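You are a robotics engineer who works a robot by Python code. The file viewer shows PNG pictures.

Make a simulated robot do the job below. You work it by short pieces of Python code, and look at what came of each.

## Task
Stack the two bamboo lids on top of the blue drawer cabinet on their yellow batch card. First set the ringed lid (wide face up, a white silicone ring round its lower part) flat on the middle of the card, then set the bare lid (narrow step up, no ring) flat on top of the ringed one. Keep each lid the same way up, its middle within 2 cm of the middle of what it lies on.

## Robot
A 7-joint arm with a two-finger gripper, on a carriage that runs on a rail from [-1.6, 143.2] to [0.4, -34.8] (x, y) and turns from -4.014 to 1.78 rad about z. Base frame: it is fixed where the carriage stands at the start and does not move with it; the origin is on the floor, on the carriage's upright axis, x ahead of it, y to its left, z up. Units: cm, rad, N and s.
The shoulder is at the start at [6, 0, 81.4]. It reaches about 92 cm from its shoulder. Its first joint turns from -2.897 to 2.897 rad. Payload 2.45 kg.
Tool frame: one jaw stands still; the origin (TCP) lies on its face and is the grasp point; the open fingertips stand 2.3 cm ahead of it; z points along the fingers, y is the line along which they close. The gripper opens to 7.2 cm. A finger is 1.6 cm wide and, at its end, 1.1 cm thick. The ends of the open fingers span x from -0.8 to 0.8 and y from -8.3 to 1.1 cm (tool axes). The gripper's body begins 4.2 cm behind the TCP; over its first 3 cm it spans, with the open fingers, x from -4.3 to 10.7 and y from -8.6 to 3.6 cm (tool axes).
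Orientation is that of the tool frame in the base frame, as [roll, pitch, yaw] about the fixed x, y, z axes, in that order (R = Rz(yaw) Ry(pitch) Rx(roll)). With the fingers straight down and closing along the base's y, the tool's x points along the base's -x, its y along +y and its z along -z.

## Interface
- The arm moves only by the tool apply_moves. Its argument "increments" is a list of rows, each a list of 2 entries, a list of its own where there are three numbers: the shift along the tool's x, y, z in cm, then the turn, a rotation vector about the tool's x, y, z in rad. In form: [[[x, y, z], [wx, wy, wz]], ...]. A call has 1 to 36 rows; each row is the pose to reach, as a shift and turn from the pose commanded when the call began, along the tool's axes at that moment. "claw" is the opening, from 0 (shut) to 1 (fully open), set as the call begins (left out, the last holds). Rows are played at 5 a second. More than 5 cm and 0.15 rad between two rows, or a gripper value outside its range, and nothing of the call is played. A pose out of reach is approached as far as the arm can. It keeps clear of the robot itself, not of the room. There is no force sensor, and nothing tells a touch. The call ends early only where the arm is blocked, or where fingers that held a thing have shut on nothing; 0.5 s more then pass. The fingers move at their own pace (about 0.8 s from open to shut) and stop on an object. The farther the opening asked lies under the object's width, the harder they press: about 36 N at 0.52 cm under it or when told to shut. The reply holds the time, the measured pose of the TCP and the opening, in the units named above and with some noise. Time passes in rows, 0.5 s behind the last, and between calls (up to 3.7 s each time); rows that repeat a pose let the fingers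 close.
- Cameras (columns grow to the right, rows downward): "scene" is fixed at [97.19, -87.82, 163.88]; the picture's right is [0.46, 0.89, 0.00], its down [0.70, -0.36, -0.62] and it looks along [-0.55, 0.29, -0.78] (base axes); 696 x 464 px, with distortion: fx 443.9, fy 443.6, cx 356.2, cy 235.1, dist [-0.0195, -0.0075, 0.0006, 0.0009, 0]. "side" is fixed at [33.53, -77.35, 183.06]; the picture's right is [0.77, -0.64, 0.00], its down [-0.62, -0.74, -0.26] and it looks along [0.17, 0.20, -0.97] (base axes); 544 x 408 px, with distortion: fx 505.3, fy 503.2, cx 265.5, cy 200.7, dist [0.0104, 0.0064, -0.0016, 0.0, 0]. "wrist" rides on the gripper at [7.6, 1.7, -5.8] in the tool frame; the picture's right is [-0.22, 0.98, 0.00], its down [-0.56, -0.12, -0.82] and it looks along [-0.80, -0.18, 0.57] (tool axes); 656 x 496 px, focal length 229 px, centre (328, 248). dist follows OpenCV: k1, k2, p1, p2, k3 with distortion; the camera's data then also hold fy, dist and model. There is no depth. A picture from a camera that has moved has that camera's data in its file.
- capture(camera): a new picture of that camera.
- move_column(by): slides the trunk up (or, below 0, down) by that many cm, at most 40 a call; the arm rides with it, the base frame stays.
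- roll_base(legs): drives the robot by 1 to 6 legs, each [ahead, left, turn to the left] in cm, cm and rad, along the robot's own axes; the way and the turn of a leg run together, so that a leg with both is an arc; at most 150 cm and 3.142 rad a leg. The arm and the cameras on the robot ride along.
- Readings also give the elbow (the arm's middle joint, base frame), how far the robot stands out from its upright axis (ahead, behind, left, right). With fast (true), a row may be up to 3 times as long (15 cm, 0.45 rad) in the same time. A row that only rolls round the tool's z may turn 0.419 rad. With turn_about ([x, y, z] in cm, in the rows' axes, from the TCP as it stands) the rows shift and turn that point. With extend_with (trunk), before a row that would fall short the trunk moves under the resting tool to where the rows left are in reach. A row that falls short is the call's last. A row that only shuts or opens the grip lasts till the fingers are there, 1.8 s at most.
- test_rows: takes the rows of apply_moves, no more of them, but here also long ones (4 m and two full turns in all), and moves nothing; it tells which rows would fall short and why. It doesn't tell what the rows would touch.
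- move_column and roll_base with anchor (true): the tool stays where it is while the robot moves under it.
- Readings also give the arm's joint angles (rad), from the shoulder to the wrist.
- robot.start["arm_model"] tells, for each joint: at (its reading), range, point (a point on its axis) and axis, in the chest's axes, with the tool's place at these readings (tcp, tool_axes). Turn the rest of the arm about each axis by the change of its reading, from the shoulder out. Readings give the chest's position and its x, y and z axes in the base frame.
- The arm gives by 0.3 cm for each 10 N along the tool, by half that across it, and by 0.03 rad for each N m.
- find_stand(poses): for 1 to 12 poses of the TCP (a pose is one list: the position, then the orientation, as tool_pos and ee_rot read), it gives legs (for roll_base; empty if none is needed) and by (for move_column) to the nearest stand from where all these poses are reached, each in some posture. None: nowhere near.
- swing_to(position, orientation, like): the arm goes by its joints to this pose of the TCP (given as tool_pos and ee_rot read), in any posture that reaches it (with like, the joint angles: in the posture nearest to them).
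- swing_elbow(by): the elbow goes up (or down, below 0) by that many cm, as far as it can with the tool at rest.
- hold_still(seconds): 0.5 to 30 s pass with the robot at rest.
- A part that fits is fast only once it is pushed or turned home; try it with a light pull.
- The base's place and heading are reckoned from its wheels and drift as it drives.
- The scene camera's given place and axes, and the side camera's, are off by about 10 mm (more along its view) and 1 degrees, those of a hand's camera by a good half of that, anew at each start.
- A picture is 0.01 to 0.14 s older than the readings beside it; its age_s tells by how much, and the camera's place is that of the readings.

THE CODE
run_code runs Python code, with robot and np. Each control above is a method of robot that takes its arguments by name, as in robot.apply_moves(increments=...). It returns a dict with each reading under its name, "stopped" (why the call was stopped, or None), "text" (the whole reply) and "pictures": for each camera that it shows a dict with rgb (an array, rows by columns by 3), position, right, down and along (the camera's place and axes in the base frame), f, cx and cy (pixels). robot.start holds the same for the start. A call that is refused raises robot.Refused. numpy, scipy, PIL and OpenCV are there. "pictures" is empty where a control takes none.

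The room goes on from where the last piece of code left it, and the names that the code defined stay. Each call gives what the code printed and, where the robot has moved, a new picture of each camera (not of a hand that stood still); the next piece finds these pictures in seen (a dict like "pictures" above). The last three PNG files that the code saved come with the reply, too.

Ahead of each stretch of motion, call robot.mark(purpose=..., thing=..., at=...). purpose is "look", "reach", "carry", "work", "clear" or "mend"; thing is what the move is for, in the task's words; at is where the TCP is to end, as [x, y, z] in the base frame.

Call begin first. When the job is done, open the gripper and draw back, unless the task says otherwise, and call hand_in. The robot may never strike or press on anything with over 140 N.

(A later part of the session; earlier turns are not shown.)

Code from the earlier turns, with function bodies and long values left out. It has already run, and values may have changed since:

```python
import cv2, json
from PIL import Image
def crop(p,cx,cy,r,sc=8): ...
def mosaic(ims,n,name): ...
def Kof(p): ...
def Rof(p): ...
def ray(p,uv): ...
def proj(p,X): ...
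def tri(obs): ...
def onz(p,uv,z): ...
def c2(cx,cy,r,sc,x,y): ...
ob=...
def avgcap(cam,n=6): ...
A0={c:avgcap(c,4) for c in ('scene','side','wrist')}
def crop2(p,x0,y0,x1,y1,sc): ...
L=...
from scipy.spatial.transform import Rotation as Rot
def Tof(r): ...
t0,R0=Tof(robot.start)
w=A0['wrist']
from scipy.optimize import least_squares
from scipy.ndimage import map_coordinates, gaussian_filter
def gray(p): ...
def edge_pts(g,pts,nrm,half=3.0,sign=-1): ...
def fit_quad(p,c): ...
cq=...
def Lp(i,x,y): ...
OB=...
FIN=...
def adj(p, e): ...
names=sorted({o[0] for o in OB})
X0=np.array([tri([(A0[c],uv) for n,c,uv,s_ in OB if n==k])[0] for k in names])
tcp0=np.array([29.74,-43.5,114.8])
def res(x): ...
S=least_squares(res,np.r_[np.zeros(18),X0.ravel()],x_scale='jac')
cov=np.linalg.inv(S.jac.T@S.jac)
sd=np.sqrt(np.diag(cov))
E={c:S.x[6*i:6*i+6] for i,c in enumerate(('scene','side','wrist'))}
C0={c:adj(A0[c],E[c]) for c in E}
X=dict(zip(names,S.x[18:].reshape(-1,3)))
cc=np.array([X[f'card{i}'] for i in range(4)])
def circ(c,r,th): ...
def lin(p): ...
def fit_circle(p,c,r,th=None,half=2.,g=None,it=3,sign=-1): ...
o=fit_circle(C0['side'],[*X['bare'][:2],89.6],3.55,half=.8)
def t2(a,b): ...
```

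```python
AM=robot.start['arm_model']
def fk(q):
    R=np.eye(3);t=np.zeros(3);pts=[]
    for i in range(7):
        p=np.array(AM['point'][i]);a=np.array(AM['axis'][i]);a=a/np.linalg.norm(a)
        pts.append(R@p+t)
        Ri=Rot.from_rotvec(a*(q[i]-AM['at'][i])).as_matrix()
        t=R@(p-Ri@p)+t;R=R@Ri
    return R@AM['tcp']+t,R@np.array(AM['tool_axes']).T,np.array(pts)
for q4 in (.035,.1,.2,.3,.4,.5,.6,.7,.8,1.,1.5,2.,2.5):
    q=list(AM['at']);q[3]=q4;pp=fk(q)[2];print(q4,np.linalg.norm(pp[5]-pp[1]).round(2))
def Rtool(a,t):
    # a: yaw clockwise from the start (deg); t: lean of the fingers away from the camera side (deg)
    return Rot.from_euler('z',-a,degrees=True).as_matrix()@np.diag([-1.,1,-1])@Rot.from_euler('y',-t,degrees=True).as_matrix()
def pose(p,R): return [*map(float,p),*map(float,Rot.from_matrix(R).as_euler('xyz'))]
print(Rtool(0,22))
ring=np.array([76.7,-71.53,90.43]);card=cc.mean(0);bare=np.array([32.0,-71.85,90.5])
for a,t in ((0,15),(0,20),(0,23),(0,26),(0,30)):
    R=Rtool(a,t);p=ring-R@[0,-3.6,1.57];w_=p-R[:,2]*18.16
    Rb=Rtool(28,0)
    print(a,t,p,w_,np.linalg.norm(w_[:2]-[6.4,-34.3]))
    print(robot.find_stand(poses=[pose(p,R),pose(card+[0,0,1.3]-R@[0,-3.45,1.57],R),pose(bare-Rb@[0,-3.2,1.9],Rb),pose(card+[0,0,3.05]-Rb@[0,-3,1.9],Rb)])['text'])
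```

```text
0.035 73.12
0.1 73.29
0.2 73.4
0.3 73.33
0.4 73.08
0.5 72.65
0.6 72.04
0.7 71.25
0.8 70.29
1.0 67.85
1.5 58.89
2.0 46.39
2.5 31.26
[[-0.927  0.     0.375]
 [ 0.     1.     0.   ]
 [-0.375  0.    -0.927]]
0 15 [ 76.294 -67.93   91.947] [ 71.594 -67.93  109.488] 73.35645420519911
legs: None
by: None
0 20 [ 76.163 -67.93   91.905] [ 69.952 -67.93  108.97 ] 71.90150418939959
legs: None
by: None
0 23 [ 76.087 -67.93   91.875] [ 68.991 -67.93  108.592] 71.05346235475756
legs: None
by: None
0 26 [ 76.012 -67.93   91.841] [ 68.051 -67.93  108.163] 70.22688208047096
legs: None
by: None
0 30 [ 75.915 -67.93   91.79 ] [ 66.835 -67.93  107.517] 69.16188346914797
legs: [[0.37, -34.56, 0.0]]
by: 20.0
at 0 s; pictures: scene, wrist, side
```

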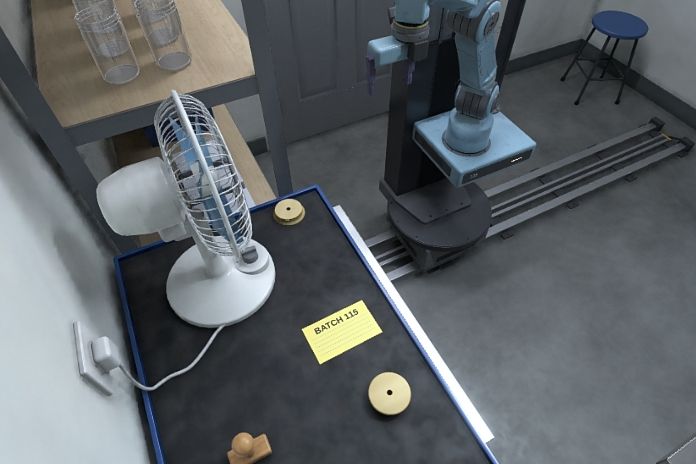

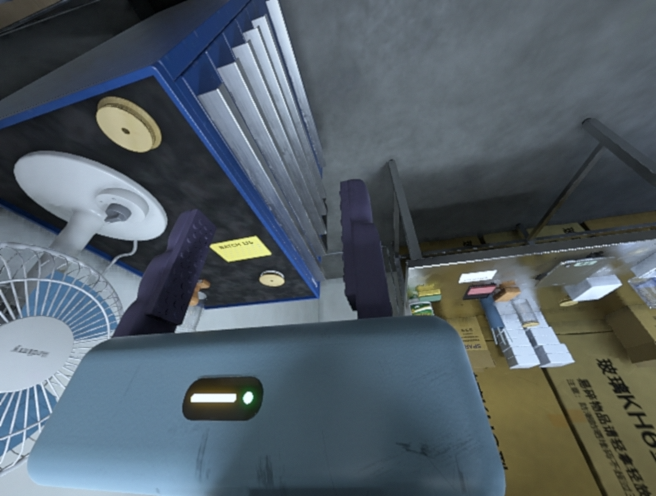

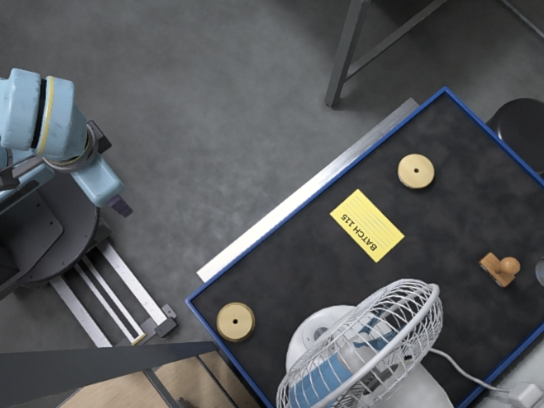

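```python
def rows_from(p0,R0_,poses):
    return [[(R0_.T@(np.array(p)-p0)).tolist(),Rot.from_matrix(R0_.T@R).as_rotvec().tolist()] for p,R in poses]
R=Rtool(0,27);sh=np.array([6,0,81.45])
for d in (69,70,71,72,72.8):
    u=np.array([61.5,-33.5,6]);u/=np.linalg.norm(u)
    p=sh+d*u+R[:,2]*18.16
    print(d,p,robot.test_rows(increments=rows_from(tcp0,R0,[(p,R)]))['text'])
```

```text
69 [ 74.617 -32.886  71.159] every row is in reach
70 [ 75.492 -33.362  71.245] every row is in reach
71 [ 76.367 -33.839  71.33 ] every row is in reach
72 [ 77.242 -34.316  71.415] every row is in reach
72.8 [ 77.942 -34.697  71.484] every row is in reach
at 0 s; pictures: scene, wrist, side
```

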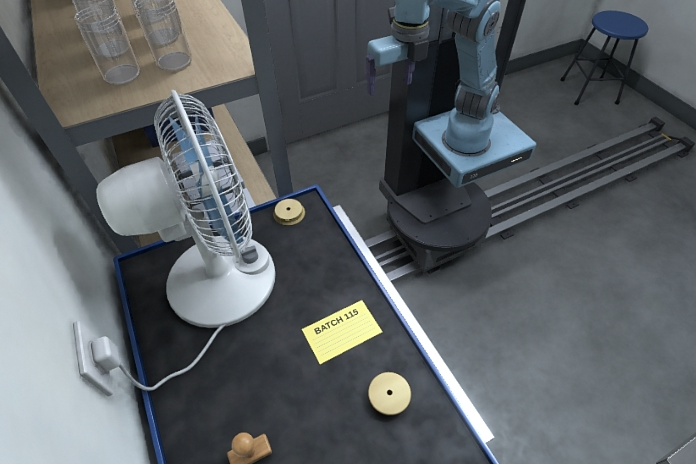

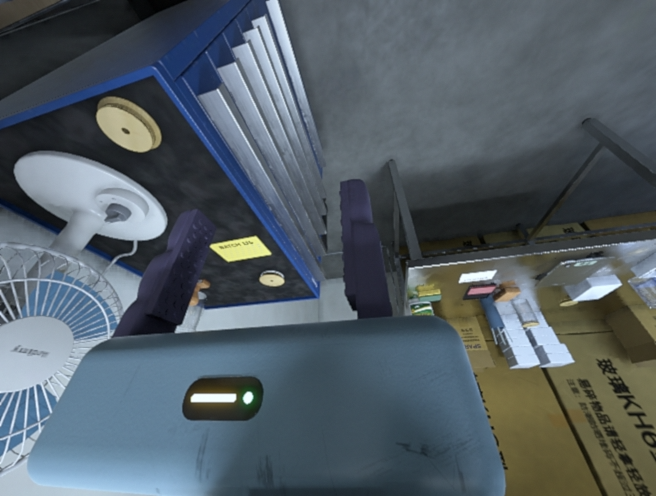

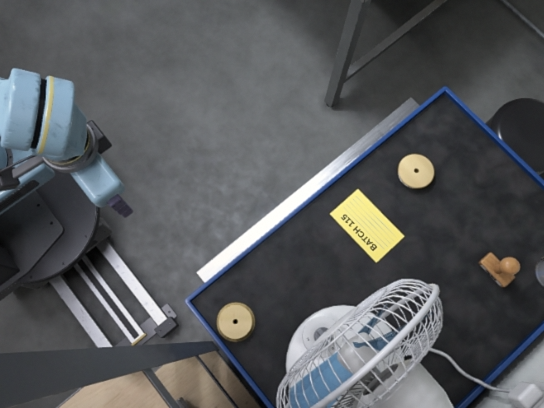

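```python
Rg=Rtool(0,25)
pg=ring-Rg@[0,-3.6,1.57]
robot.mark(purpose='reach',thing='ringed lid',at=pg.round(1).tolist())
r=robot.roll_base(legs=[[0.37,-34.5,0.0]],anchor=True);print(r['text'])
if r['stopped'] is None:
    r=robot.move_column(by=20,anchor=True);print(r['text'])
```

```text
time: 7.4
tool_pos: [29.78, -43.21, 114.83]
ee_rot: [-3.141, 0.001, -3.133]
width: 7.18
joint angles: [0.524, -0.237, 0.106, 1.574, -0.792, 2.265, -1.23]
elbow: [1.42, -31.09, 122.09]
trunk travel left (down, up): [-29.7, 29.3]
robot x, y, heading: [0.43, -34.48, 0.007]
stands out: [35.3, 22.8, 198.6, 21.9]
chest position: [0.44, -34.4, 81.52]
chest axes: [[1.0, 0.0072, 0.0], [-0.0072, 1.0, -0.0001], [0.0, 0.0001, 1.0]]
time: 10.9
tool_pos: [29.71, -43.18, 114.66]
ee_rot: [-3.141, 0.001, -3.133]
width: 7.18
joint angles: [0.565, -0.257, 0.154, 2.215, -0.356, 1.398, -0.831]
elbow: [0.71, -30.16, 141.64]
trunk travel left (down, up): [-49.7, 9.3]
robot x, y, heading: [0.43, -34.48, 0.007]
stands out: [35.8, 22.8, 198.6, 21.9]
chest position: [0.43, -34.5, 101.55]
chest axes: [[1.0, 0.0072, 0.0], [-0.0072, 1.0, 0.0], [0.0, 0.0, 1.0]]
at 11 s; pictures: scene, wrist, side
```

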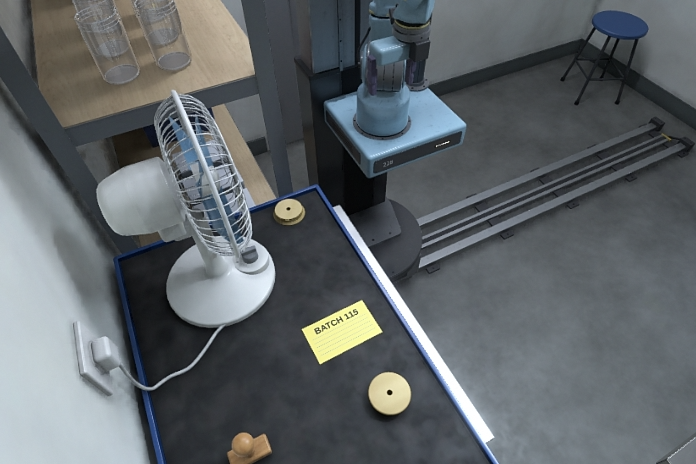

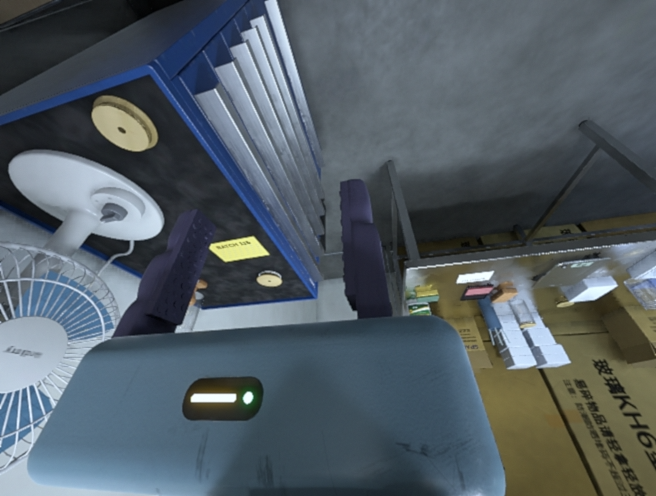

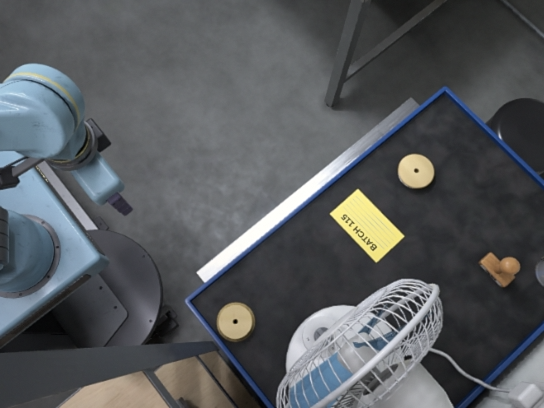

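```python
last=r
def fkw(r):
    p,R,_=fk(r['joint angles']);Rc=np.array(r['chest axes']).T
    return np.array(r['chest position'])+Rc@p,Rc@R
def hole(p,uv,rad=3):
    g=gray(p);uv=np.array(uv,float)
    yy,xx=np.mgrid[:g.shape[0],:g.shape[1]]
    for _ in range(4):
        m=(xx-uv[0])**2+(yy-uv[1])**2<=rad**2
        hi=np.percentile(g[m],70);lo=g[m].min();w=np.clip(hi-.2*(hi-lo)-g,0,.6*(hi-lo))*m
        uv=np.array([(w*xx).sum(),(w*yy).sum()])/w.sum()
    return uv
W1=avgcap('wrist',4);w=adj(W1,E['wrist'])
print(W1['position'],fkw(last)[0])
for k,rad in (('bare',6),('ring',3)):
    u=proj(w,X[k])[0];print(k,u,hole(w,u,rad),hole(A0['wrist'],proj(C0['wrist'],X[k])[0],rad)-proj(C0['wrist'],X[k])[0])
print(fit_quad(w,proj(w,cc))-proj(w,cc))
pc=np.array([29.74,-43.2,114.75]);Rc=Tof(last)[1]
from scipy.spatial.transform import Slerp
def bez(ctrl,u):
    c=[np.array(x,float) for x in ctrl]
    while len(c)>1: c=[a+(b-a)*u for a,b in zip(c,c[1:])]
    return c[0]
def path(ctrl,R1,n,rot=(0,1),p0=None,Ra=None):
    p0=pc if p0 is None else p0;Ra=Rc if Ra is None else Ra
    us=np.linspace(0,1,400);pts=np.array([bez([p0]+list(ctrl),u) for u in us])
    s=np.r_[0,np.cumsum(np.linalg.norm(np.diff(pts,axis=0),axis=1))];s/=s[-1]
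    sl=Slerp([0,1],Rot.from_matrix([Ra,R1]));out=[]
    for k in range(1,n+1):
        t=k/n;e=t*t*(3-2*t)
        out.append((np.array([np.interp(e,s,pts[:,i]) for i in range(3)]),sl(np.clip((e-rot[0])/(rot[1]-rot[0]),0,1)).as_matrix()))
    return out
def steps(ps):
    a=[(pc,Rc)]+ps
    return max(np.linalg.norm(b[0]-c[0]) for b,c in zip(a,a[1:])),max(Rot.from_matrix(b[1].T@c[1]).magnitude() for b,c in zip(a,a[1:]))
LOG=[]
def play(ps,claw=None):
    global pc,Rc,last
    kw={} if claw is None else {'claw':claw}
    r=robot.apply_moves(increments=rows_from(pc,Rc,ps),**kw)
    pc,Rc=ps[-1][0].copy(),ps[-1][1].copy();last=r
    print(r['text']);print('stopped',r['stopped'],'aim',pc,'err',Tof(r)[0]-pc,Rot.from_matrix(Tof(r)[1]@Rc.T).as_rotvec(),'fk',fkw(r)[0]-pc)
    LOG.append((pc.copy(),Rc.copy(),r))
    return r
pre=pg+[-5,0,4.0]
ps=path([pre+[-14,4,11],pre],Rg,18)
print(pre,steps(ps));print(robot.test_rows(increments=rows_from(pc,Rc,ps+[(pg,Rg),(pg+[1,-.5,0],Rg)]))['text'])
```

```text
[ 22.15 -41.64 120.4 ] [ 29.785 -43.231 114.833]
bare [120.251 128.815] [121.403 129.759] [0.135 0.196]
ring [268.254 280.289] [268.974 280.697] [-0.026  0.001]
[[0.617 0.065]
 [1.26  0.644]
 [0.512 0.901]
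 [0.456 0.501]]
[ 71.036 -67.93   95.853] (np.float64(4.336922072269616), 0.036135148098656686)
every row is in reach
at 11 s; pictures: scene, wrist, side
```

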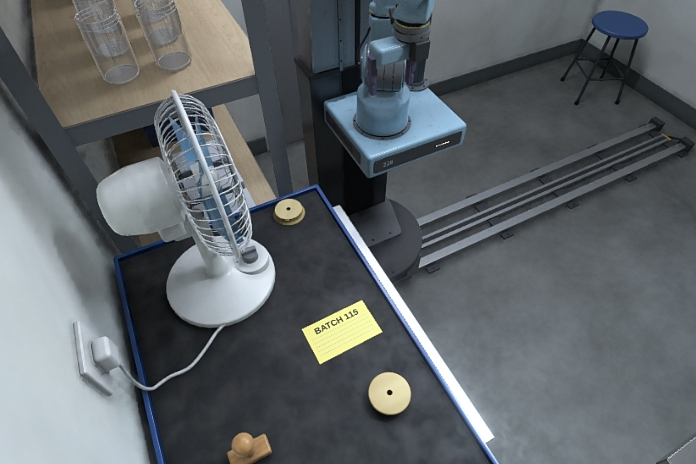

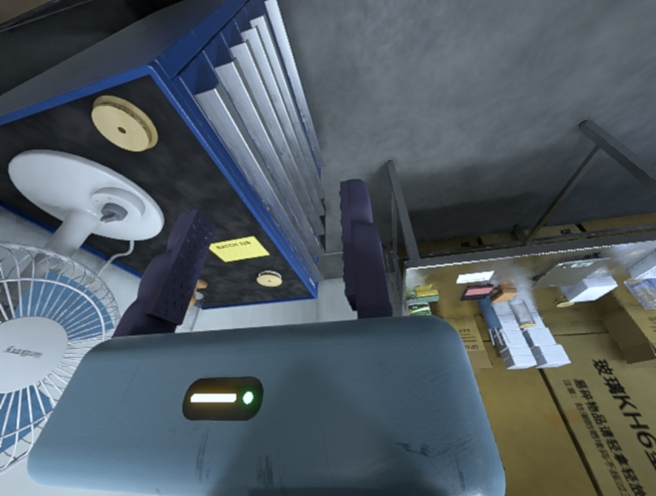

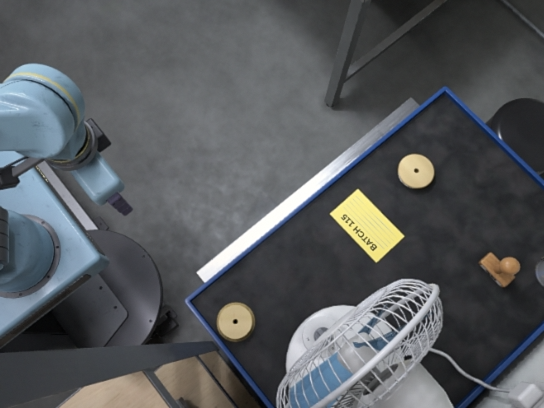

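```python
r=play(ps,1.0)
A2={c:avgcap(c,4) for c in ('scene','side','wrist')};r2=r
w=adj(A2['wrist'],E['wrist'])
def overlay(p,box,sc,curves,name=None):
    im=np.array(crop2(p,*box,sc))
    for pts,col in curves:
        for u in proj(p,pts): cv2.circle(im,tuple(np.round((u+.5-box[:2])*sc).astype(int).tolist()),2,col,-1)
    im=Image.fromarray(im)
    if name: im.save(name)
    return im
th=np.linspace(0,2*np.pi,72,endpoint=False)
overlay(w,(150,110,410,300),5,[(circ(X['ring'],3.45,th),(255,0,0)),([X['ring']],(255,0,0))],'a.png')
mosaic([crop2(A2['scene'],320,300,440,430,6),crop2(A2['side'],350,110,470,240,6)],2,'b.png')
```

```text
time: 15.0
tool_pos: [71.08, -67.93, 95.8]
ee_rot: [3.139, 0.434, 3.136]
width: 7.18
joint angles: [0.595, 0.944, 0.124, 1.054, -0.075, 0.908, -0.866]
elbow: [35.94, -53.47, 122.04]
joints allow a turn about the tool's z of: [4.538, -2.443]
trunk travel left (down, up): [-49.7, 9.3]
robot x, y, heading: [0.43, -34.48, 0.007]
stands out: [72.3, 22.8, 198.6, 42.7]
chest position: [0.42, -34.5, 101.54]
chest axes: [[1.0, 0.0072, 0.0001], [-0.0072, 1.0, 0.0], [-0.0001, 0.0, 1.0]]
stopped None aim [ 71.036 -67.93   95.853] err [ 0.044  0.    -0.053] [ 0.002  0.002 -0.004] fk [ 0.04  -0.04   0.158]
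at 15 s; pictures: scene, wrist, side, a.png, b.png
```

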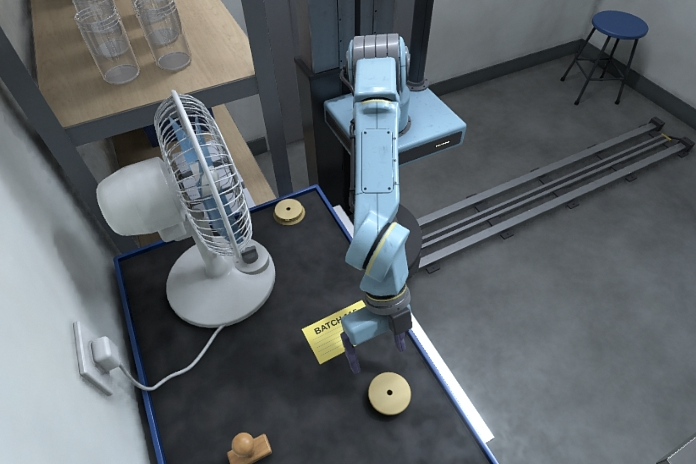

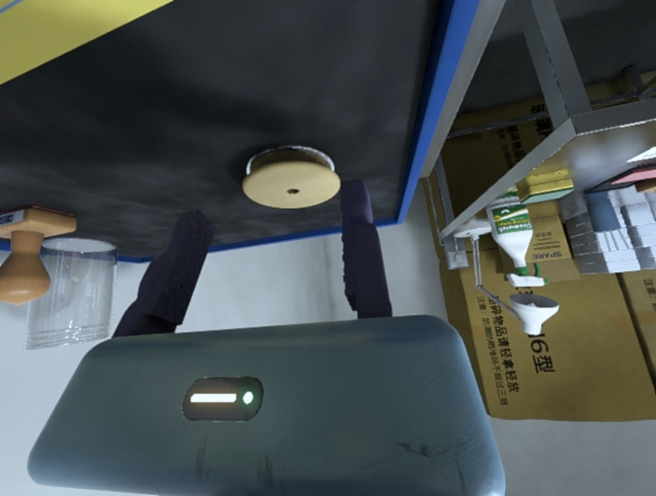

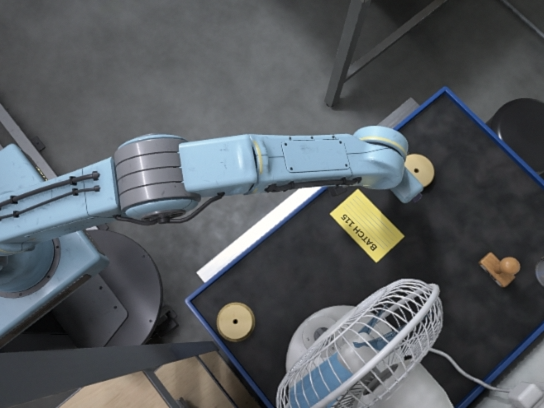

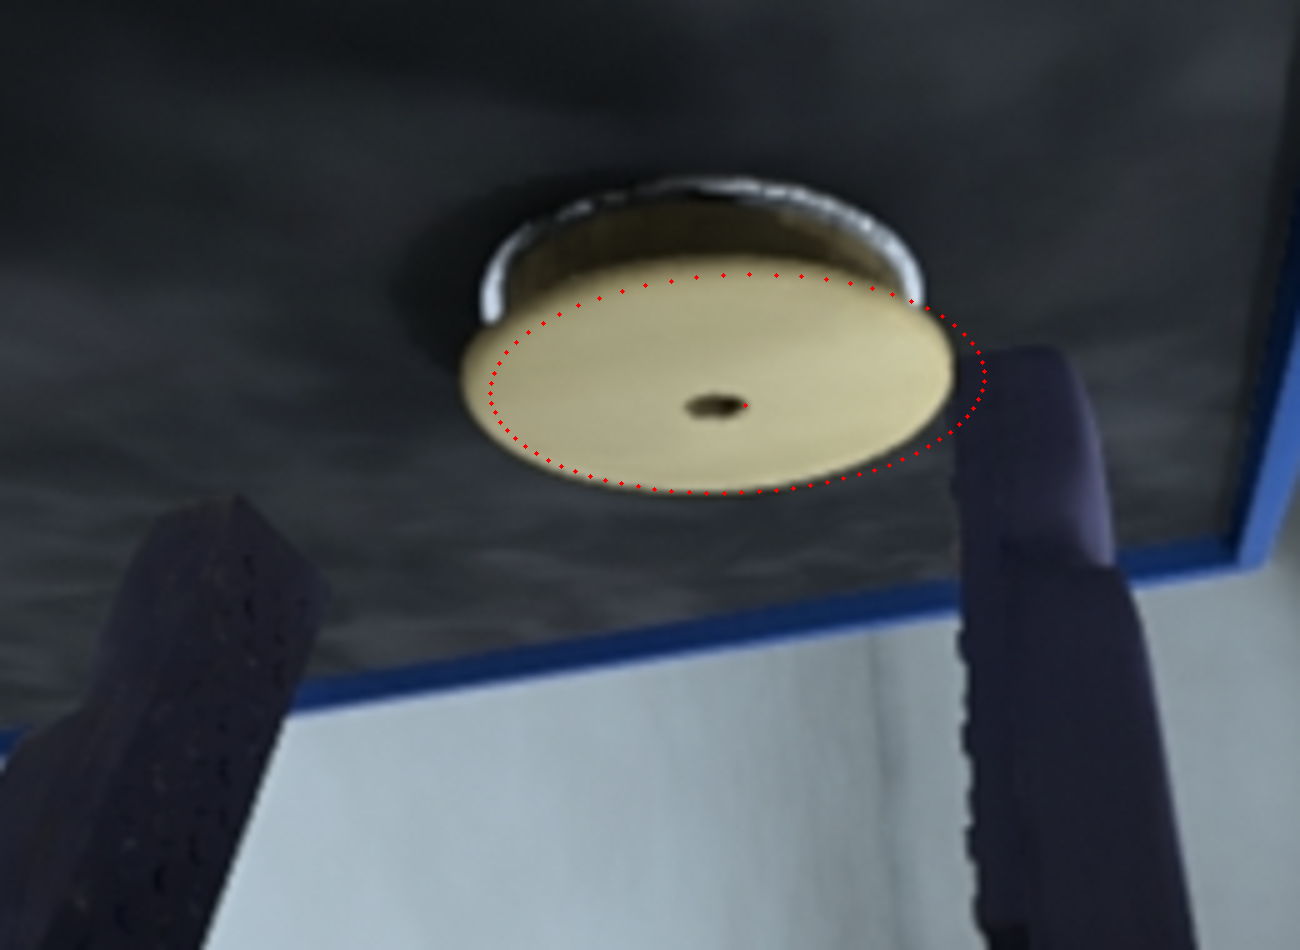

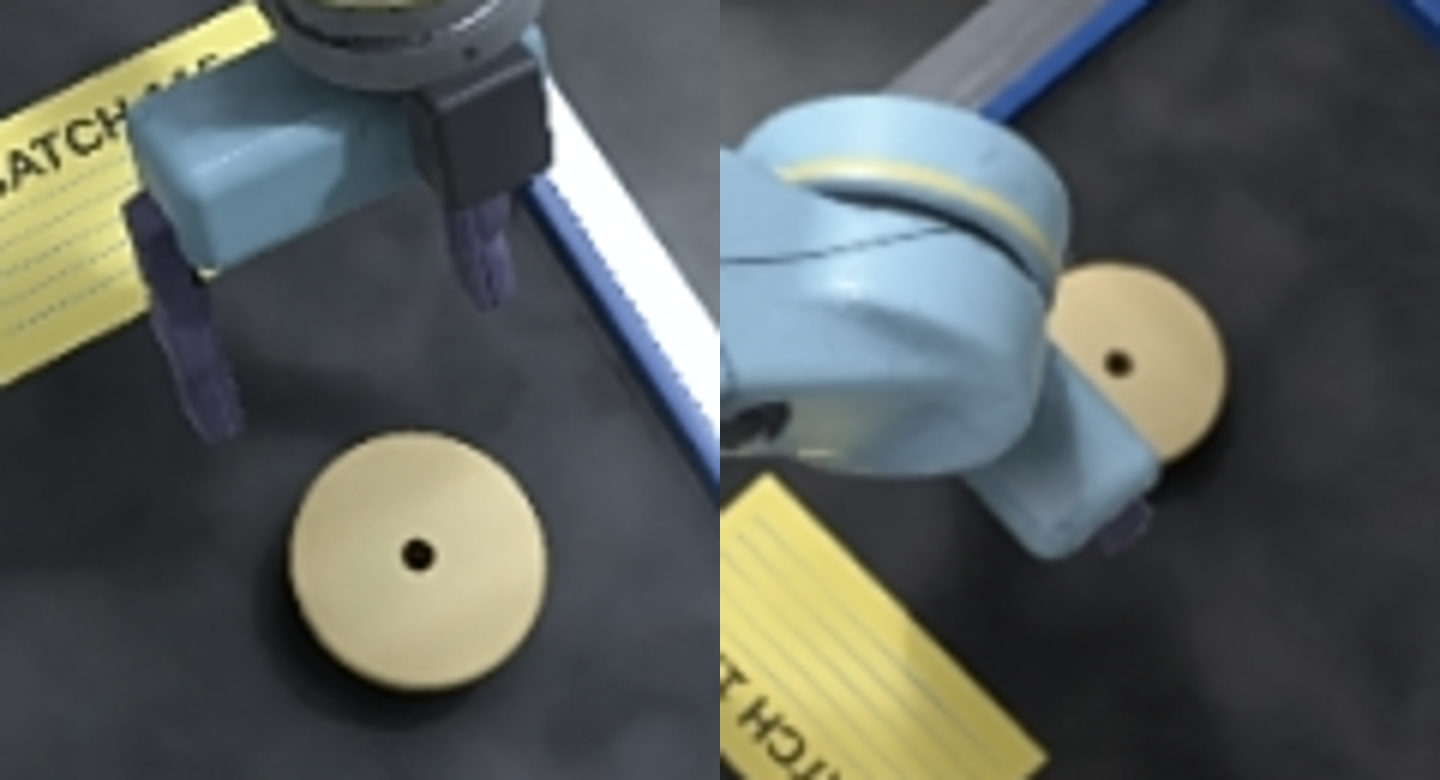

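```python
g=A2['wrist']['rgb']
q=dict(A2['wrist']);q['rgb']=255*(g/255)**.55
crop2(q,230,130,380,230,10).save('a.png')
q0=dict(W1);q0['rgb']=255*((W1['rgb']+A0['wrist']['rgb'])/510)**.6
w1=adj(W1,E['wrist']);w1['rgb']=q0['rgb']
# nominal camera in the tool frame
Rn=np.array([[-0.2187,0.9758,0],[-0.5599,-0.1255,-0.819],[-0.7992,-0.1791,0.5738]])
for W,rr in ((A0['wrist'],robot.start),(A2['wrist'],r2)):
    t,R=Tof(rr);print(R.T@(W['position']-t),(Rof(W)@R).round(4))
for c in (seen['wrist'],r2['pictures'].get('wrist')):
    if c is not None: print(c['position'],c['along'])
WT=dict(W1);WT['position']=np.array([7.6,1.7,-5.8]);WT['right'],WT['down'],WT['along']=Rn;WT['rgb']=q0['rgb']
wt=adj(WT,E['wrist'])
def seg(a,b,n=14): return np.linspace(a,b,n)
overlay(wt,(110,160,400,340),5,[(seg([x,y,2.3],[x,y,-2.3]),(255,0,0)) for x,y in ((.8,0),(.8,-7.2),(-.8,-7.2),(.8,1.1),(.8,-8.3))],'b.png')
print(hole(w,(293,191),9))
```

```text
[ 7.639  1.508 -5.579] [[-0.219  0.976 -0.   ]
 [-0.56  -0.126 -0.819]
 [-0.799 -0.179  0.574]]
[ 7.636  1.563 -5.706] [[-0.217  0.976  0.002]
 [-0.561 -0.123 -0.819]
 [-0.799 -0.179  0.574]]
[ 61.76 -66.33  97.77] [ 0.966 -0.182 -0.185]
[292.859 190.832]
at 15 s; pictures: a.png, b.png
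```

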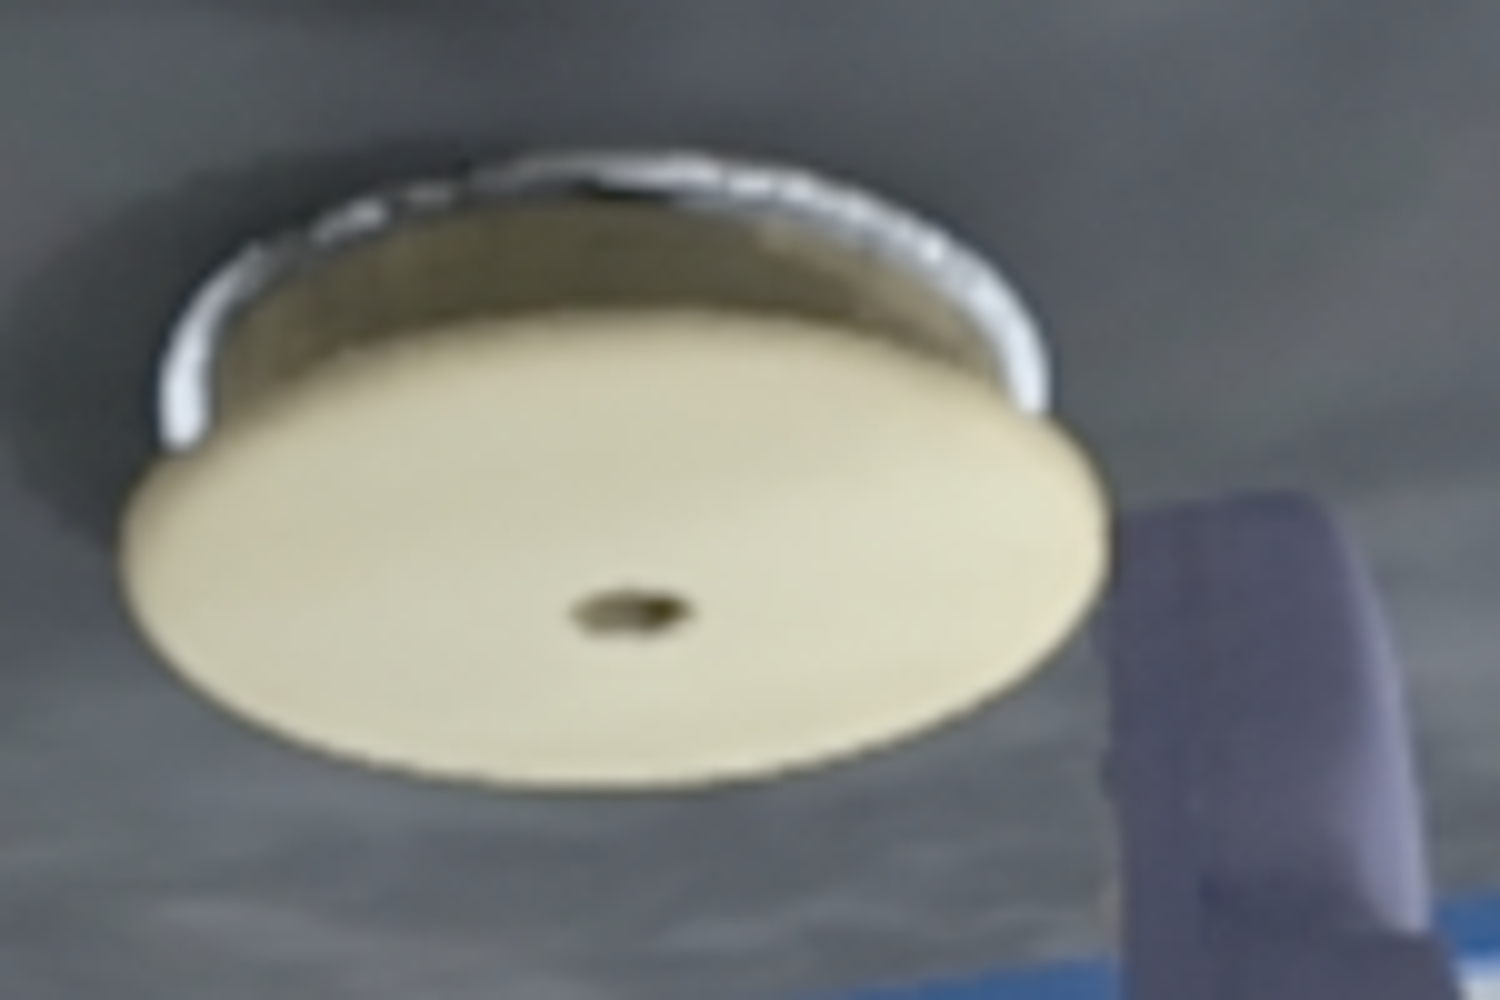

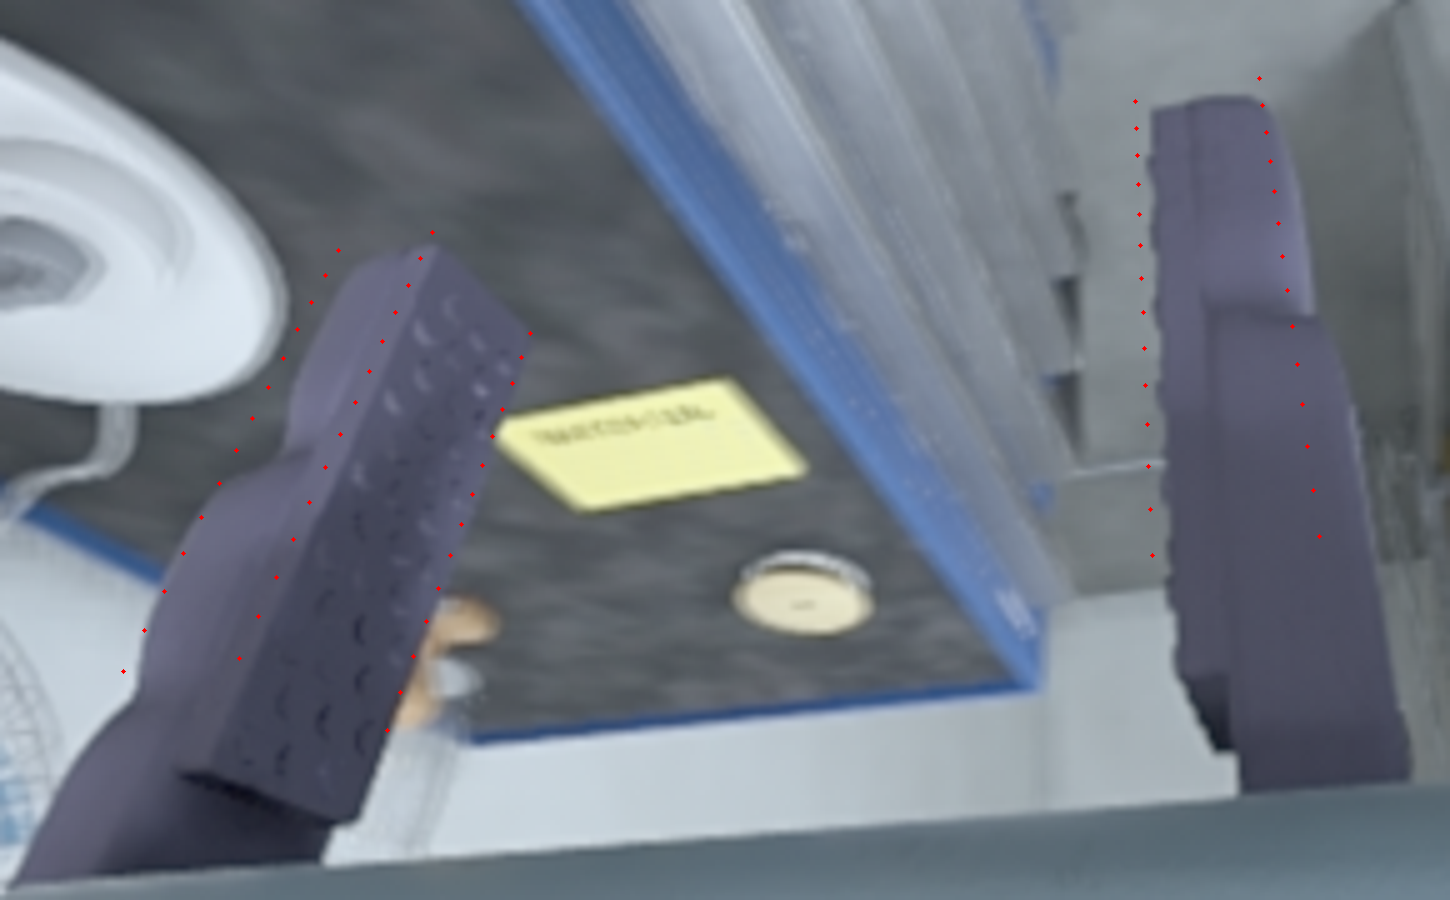

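```python
def b5(x,y): return np.array([110+x/5-.5,160+y/5-.5])
def lined(p,a,b,uv):
    u=proj(p,[a,b]);d=(u[1]-u[0])/np.linalg.norm(u[1]-u[0]);v=np.array(uv)-u[0];return d[0]*v[1]-d[1]*v[0]
def resf(x):
    c=adj(WT,x[:6]);hw,zb,bump=x[6:9];y0=bump;y1=-7.19-bump
    r=[*(proj(c,[hw,y0,2.3])[0]-b5(1152,110))/.4,*(proj(c,[hw,y1,2.3])[0]-b5(438,244))/.6,*(proj(c,[-hw,y1,2.3])[0]-b5(533,335))/.6,
       *(proj(c,[hw,y1,zb])[0]-b5(187,771))/1,*(proj(c,[-hw,y1,zb])[0]-b5(352,825))/1,
       lined(c,[hw,y0,2.3],[hw,y0,-2],b5(1178,665))/.6]
    r+=list((x[3:6]-E['wrist'][3:])/.004)+[(hw-.75)/.1,(bump-.02)/.02]
    return np.array(r)
F=least_squares(resf,np.r_[E['wrist'],.72,-3.2,.02],x_scale='jac');print(F.x,F.fun.round(2));print(np.sqrt(np.diag(np.linalg.inv(F.jac.T@F.jac))))
wt=adj(WT,F.x[:6]);print(wt['position'])
def wcam(W,t,R):
    q=dict(W);q['position']=t+R@wt['position'];q['right'],q['down'],q['along']=Rof(wt)@R.T;return q
def Rmeas(W):
    M=Rof(W).T@Rn;U,_,Vt=np.linalg.svd(M);return U@Vt
print(Rot.from_matrix(Rmeas(A2['wrist'])@Rc.T).as_rotvec())
w2=wcam(A2['wrist'],pc,Rmeas(A2['wrist']))
huv=(230+63.0-.5,130+61.2-.5)
for z in (90.7,90.8,90.9,91.0):
    h=onz(w2,huv,z)
    o=fit_circle(w2,h-[0,0,.1],3.45,th=np.linspace(-1.9,1.9,50),half=2)
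    print(z,h,o[0],2*o[1],o[2])
# scene check on the fingertips
for pt in ([-.75,-7.75,2.25],[-.75,.55,2.25]):
    print((proj(C0['scene'],pc+Rc@pt)[0]+.5-[320,300])*6)
```

```text
[-0.637  0.281  0.328 -0.005 -0.004  0.002  0.76  -3.046  0.02 ] [ 0.21 -0.09 -0.58 -1.08 -0.88  0.66  1.89 -0.11 -0.2   1.   -0.24  0.5
 -0.5  -0.58  0.1  -0.  ]
[0.038 0.049 0.08  0.004 0.003 0.002 0.019 0.05  0.02 ]
[ 7.32   0.984 -5.842]
[-0.     0.003 -0.003]
90.7 [ 76.935 -72.043  90.7  ] [ 77.106 -72.095  90.6  ] 6.971622586056736 0.0537940908711678
90.8 [ 76.732 -71.973  90.8  ] [ 76.904 -72.026  90.7  ] 6.878925475394213 0.054218472263856544
90.9 [ 76.529 -71.904  90.9  ] [ 76.702 -71.957  90.8  ] 6.784590490653457 0.05309375564154681
91.0 [ 76.326 -71.835  91.   ] [ 76.499 -71.887  90.9  ] 6.693030133848621 0.052575356246359735
[215.911 447.017]
[486.524 315.944]
at 15 s; pictures: none, as the robot has not moved
```

```python
def fingers(t,R,wd=7.2):
    cv=[]
    for x in (-.76,.76):
        for y,col in ((0,(255,0,0)),(-wd,(255,0,0)),(1.1,(0,255,0)),(-wd-1.1,(0,255,0))):
            cv.append((t+seg([x,y,2.3],[x,y,0],8)@R.T,col))
    return cv
sc=adj(A2['scene'],E['scene']);sc['rgb']=255*(sc['rgb']/255)**.6
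ims=[overlay(sc,(335,325,415,385),12,fingers(pc+[0,dy,0],Rc)) for dy in (.25,.47)]
mosaic(ims,1,'a.png')
```

```text
at 15 s; pictures: a.png
```

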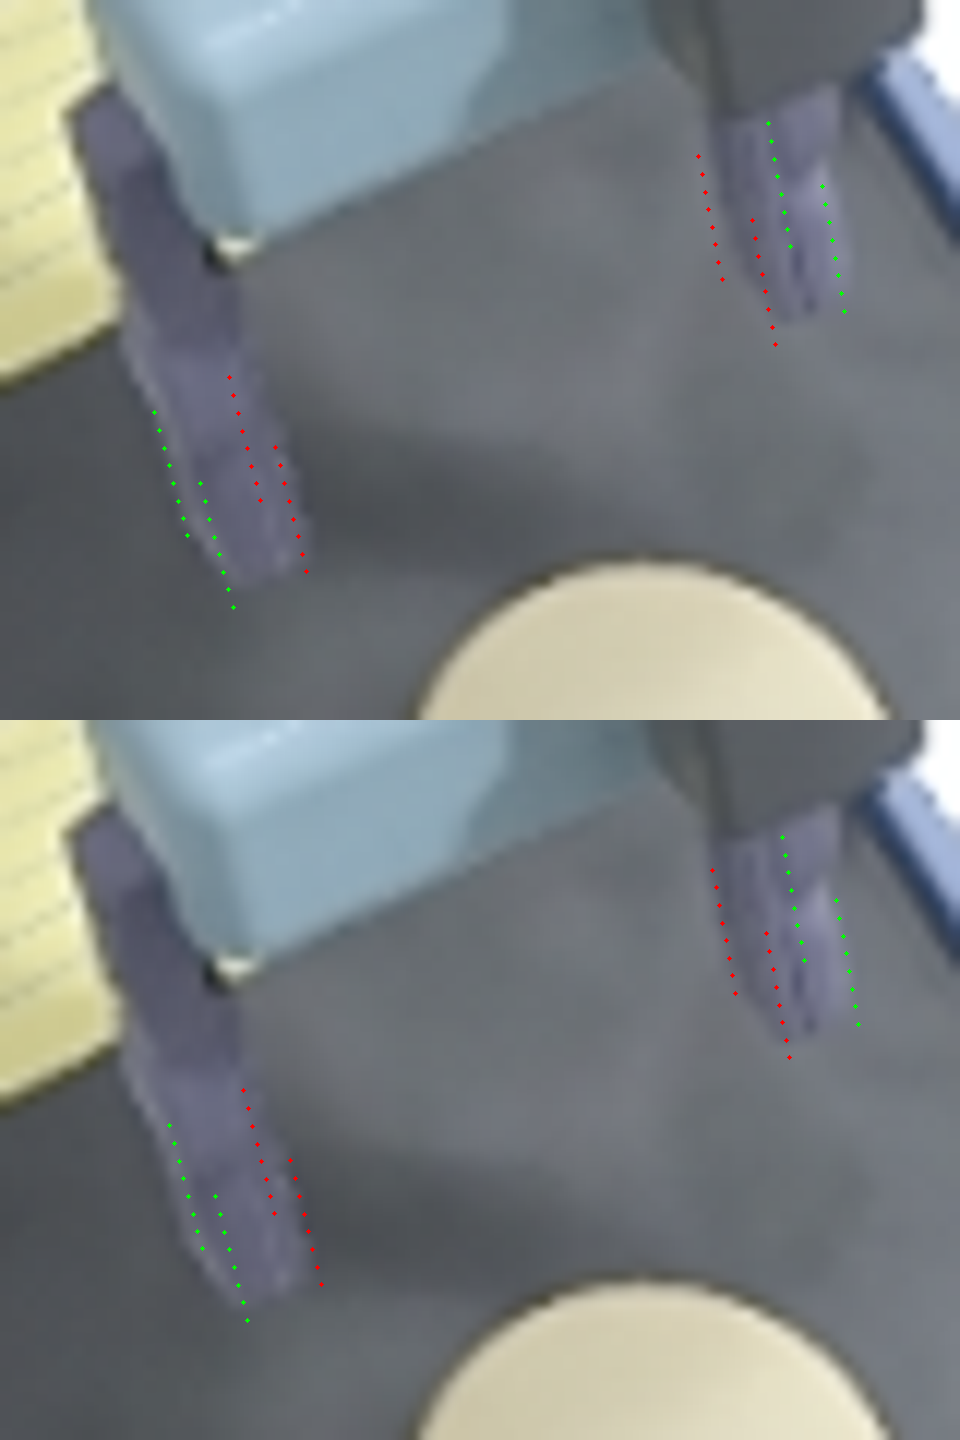

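```python
ringc=np.array([76.83,-71.98,90.63])
pg=ringc-Rg@[0,-3.59,1.45]
robot.mark(purpose='reach',thing='ringed lid',at=pg.round(1).tolist())
ps=path([pg+[-3.8,0,1.2],pg+[-2.8,0,0.1],pg],Rg,9)
print(np.array([p-pg for p,_ in ps]))
r=play(ps)
A3={c:avgcap(c,4) for c in ('scene','wrist')};r3=r;p3=pc.copy()
w3=wcam(A3['wrist'],pc,Rmeas(A3['wrist']))
q=dict(w3);q['rgb']=255*(q['rgb']/255)**.6
overlay(q,(150,130,410,300),5,[(circ(ringc+[0,0,.05],3.45,th),(255,0,0)),([ringc+[0,0,.15]],(255,0,0))],'a.png')
q=dict(A3['scene']);q['rgb']=255*(q['rgb']/255)**.6
crop2(q,345,350,435,430,12).save('b.png')
```

```text
[[-5.073  0.425  3.699]
 [-4.774  0.335  3.14 ]
 [-4.303  0.219  2.35 ]
 [-3.646  0.109  1.477]
 [-2.776  0.036  0.725]
 [-1.781  0.007  0.267]
 [-0.876  0.001  0.072]
 [-0.239  0.     0.011]
 [ 0.     0.     0.   ]]
time: 17.1
tool_pos: [76.25, -68.57, 91.9]
ee_rot: [3.139, 0.434, 3.138]
width: 7.18
joint angles: [0.534, 1.166, 0.089, 0.695, -0.129, 1.061, -0.864]
elbow: [39.96, -53.81, 114.0]
joints allow a turn about the tool's z of: [4.189, -2.269]
trunk travel left (down, up): [-49.7, 9.3]
robot x, y, heading: [0.43, -34.48, 0.007]
stands out: [77.5, 22.8, 198.6, 43.2]
chest position: [0.43, -34.5, 101.54]
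chest axes: [[1.0, 0.0072, -0.0001], [-0.0072, 1.0, 0.0], [0.0001, 0.0, 1.0]]
stopped None aim [ 76.217 -68.39   91.944] err [ 0.033 -0.18  -0.044] [ 0.002  0.002 -0.002] fk [ 0.106 -0.062  0.04 ]
at 17 s; pictures: scene, wrist, side, a.png, b.png
```

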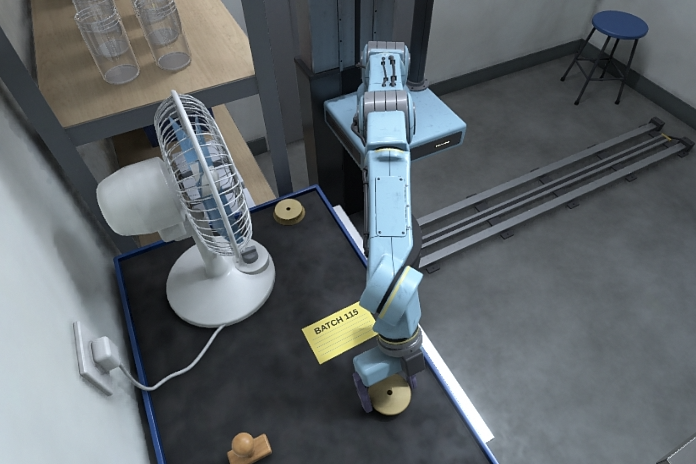

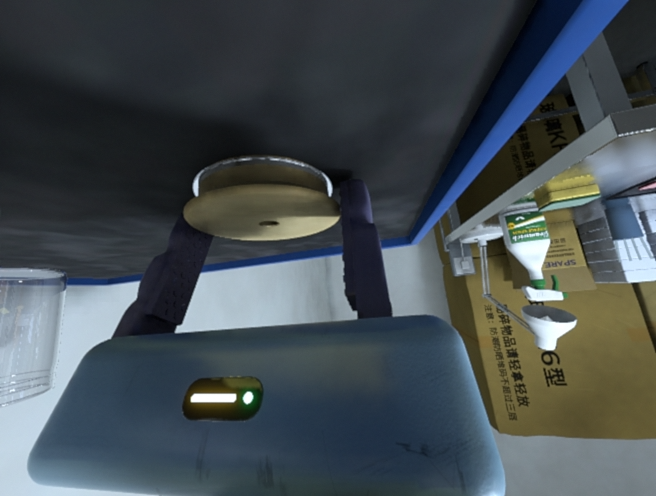

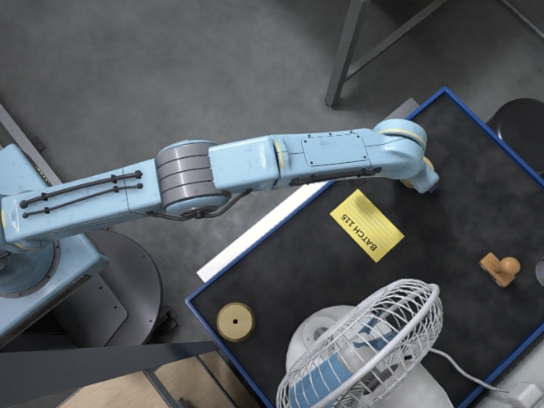

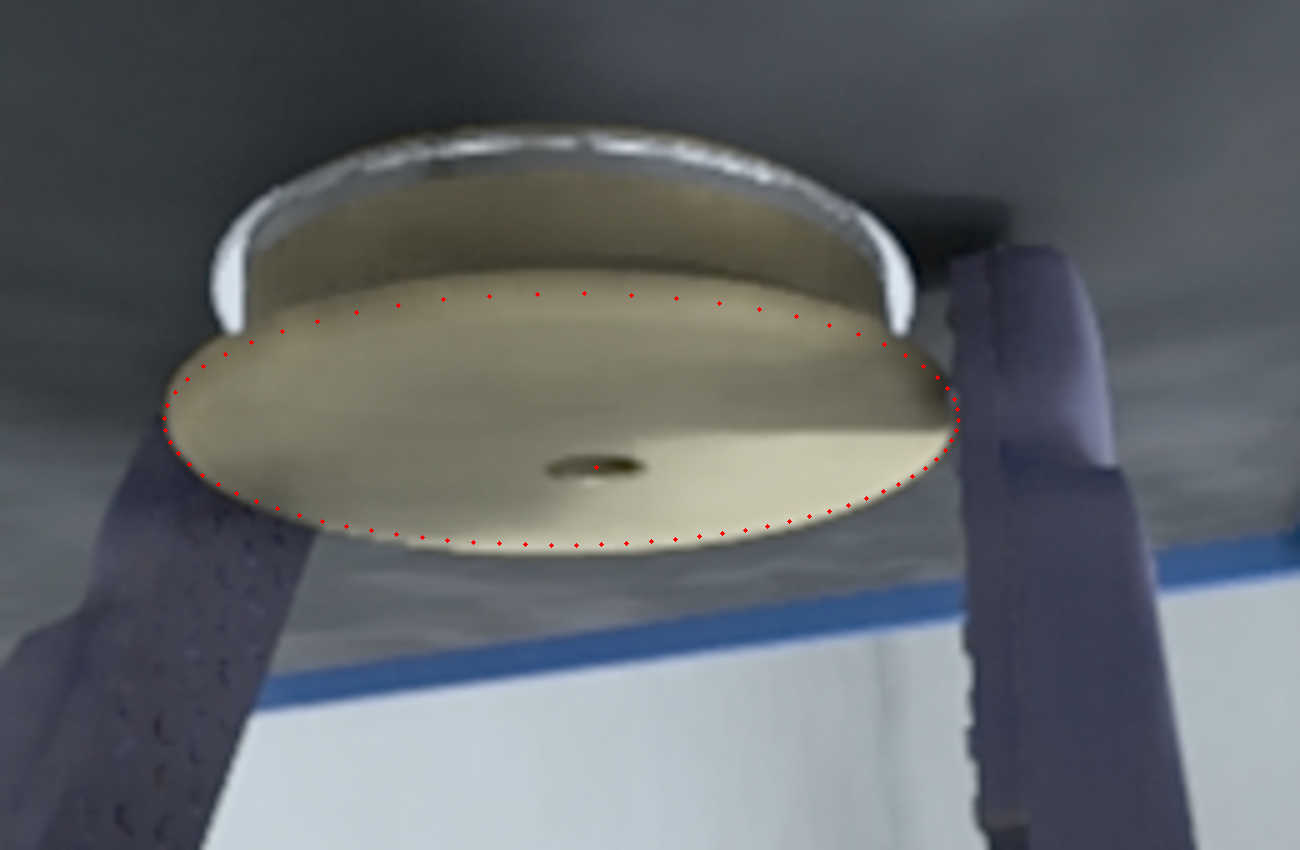

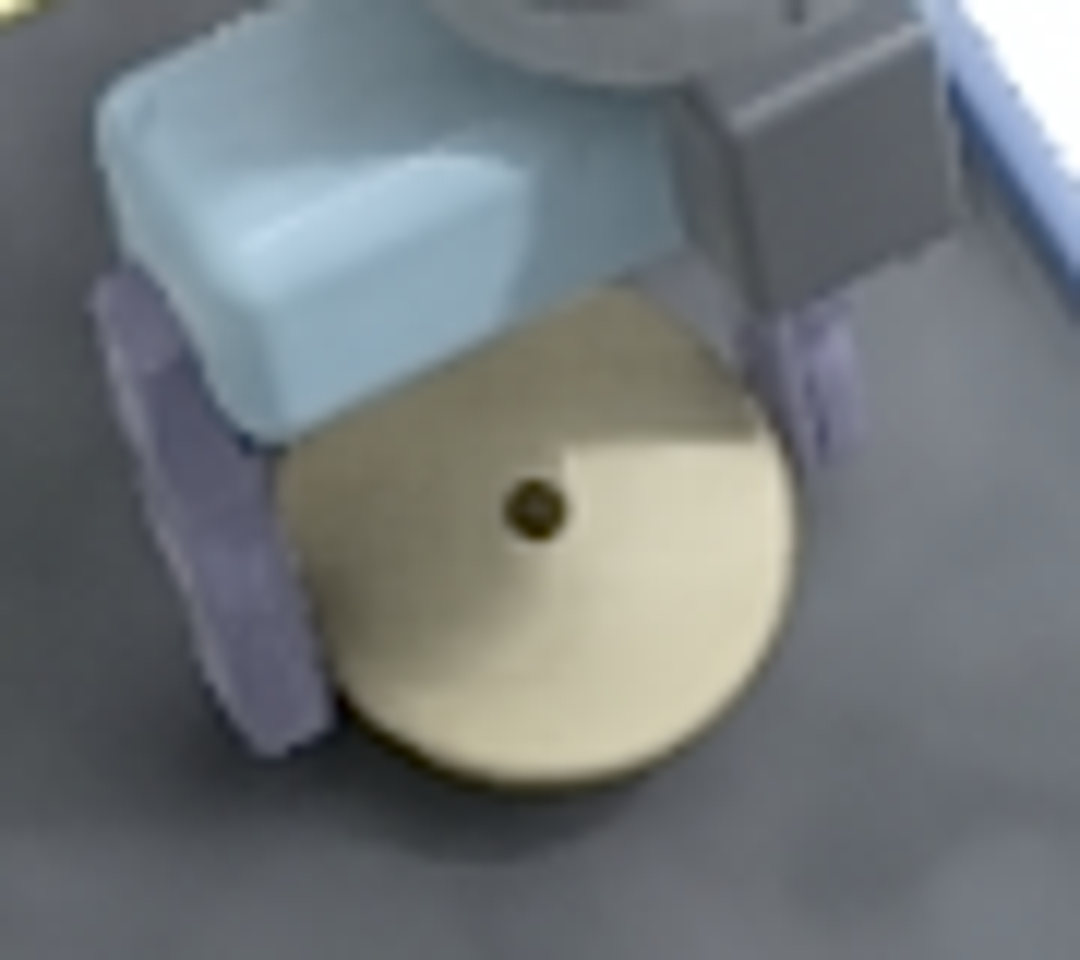

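```python
r=play([(pc,Rc)],0.85)
A4={c:avgcap(c,2) for c in ('scene','wrist')}
w4=wcam(A4['wrist'],pc,Rmeas(A4['wrist']))
q=dict(w4);q['rgb']=255*(q['rgb']/255)**.6
overlay(q,(150,130,410,300),5,[(circ(ringc+[0,.15,.05],3.45,th),(255,0,0)),([ringc+[0,.15,.15]],(255,0,0))],'a.png')
```

```text
time: 17.9
tool_pos: [76.23, -68.58, 91.9]
ee_rot: [3.139, 0.434, 3.138]
width: 6.87
joint angles: [0.536, 1.166, 0.089, 0.696, -0.127, 1.059, -0.864]
elbow: [39.96, -53.81, 114.0]
joints allow a turn about the tool's z of: [4.189, -2.269]
trunk travel left (down, up): [-49.7, 9.3]
robot x, y, heading: [0.43, -34.48, 0.007]
stands out: [77.5, 22.8, 198.6, 42.9]
chest position: [0.43, -34.5, 101.54]
chest axes: [[1.0, 0.0072, 0.0], [-0.0072, 1.0, 0.0], [0.0, 0.0, 1.0]]
stopped None aim [ 76.217 -68.39   91.944] err [ 0.013 -0.19  -0.044] [ 0.002  0.002 -0.002] fk [ 0.054 -0.188  0.024]
at 18 s; pictures: scene, wrist, side, a.png
```

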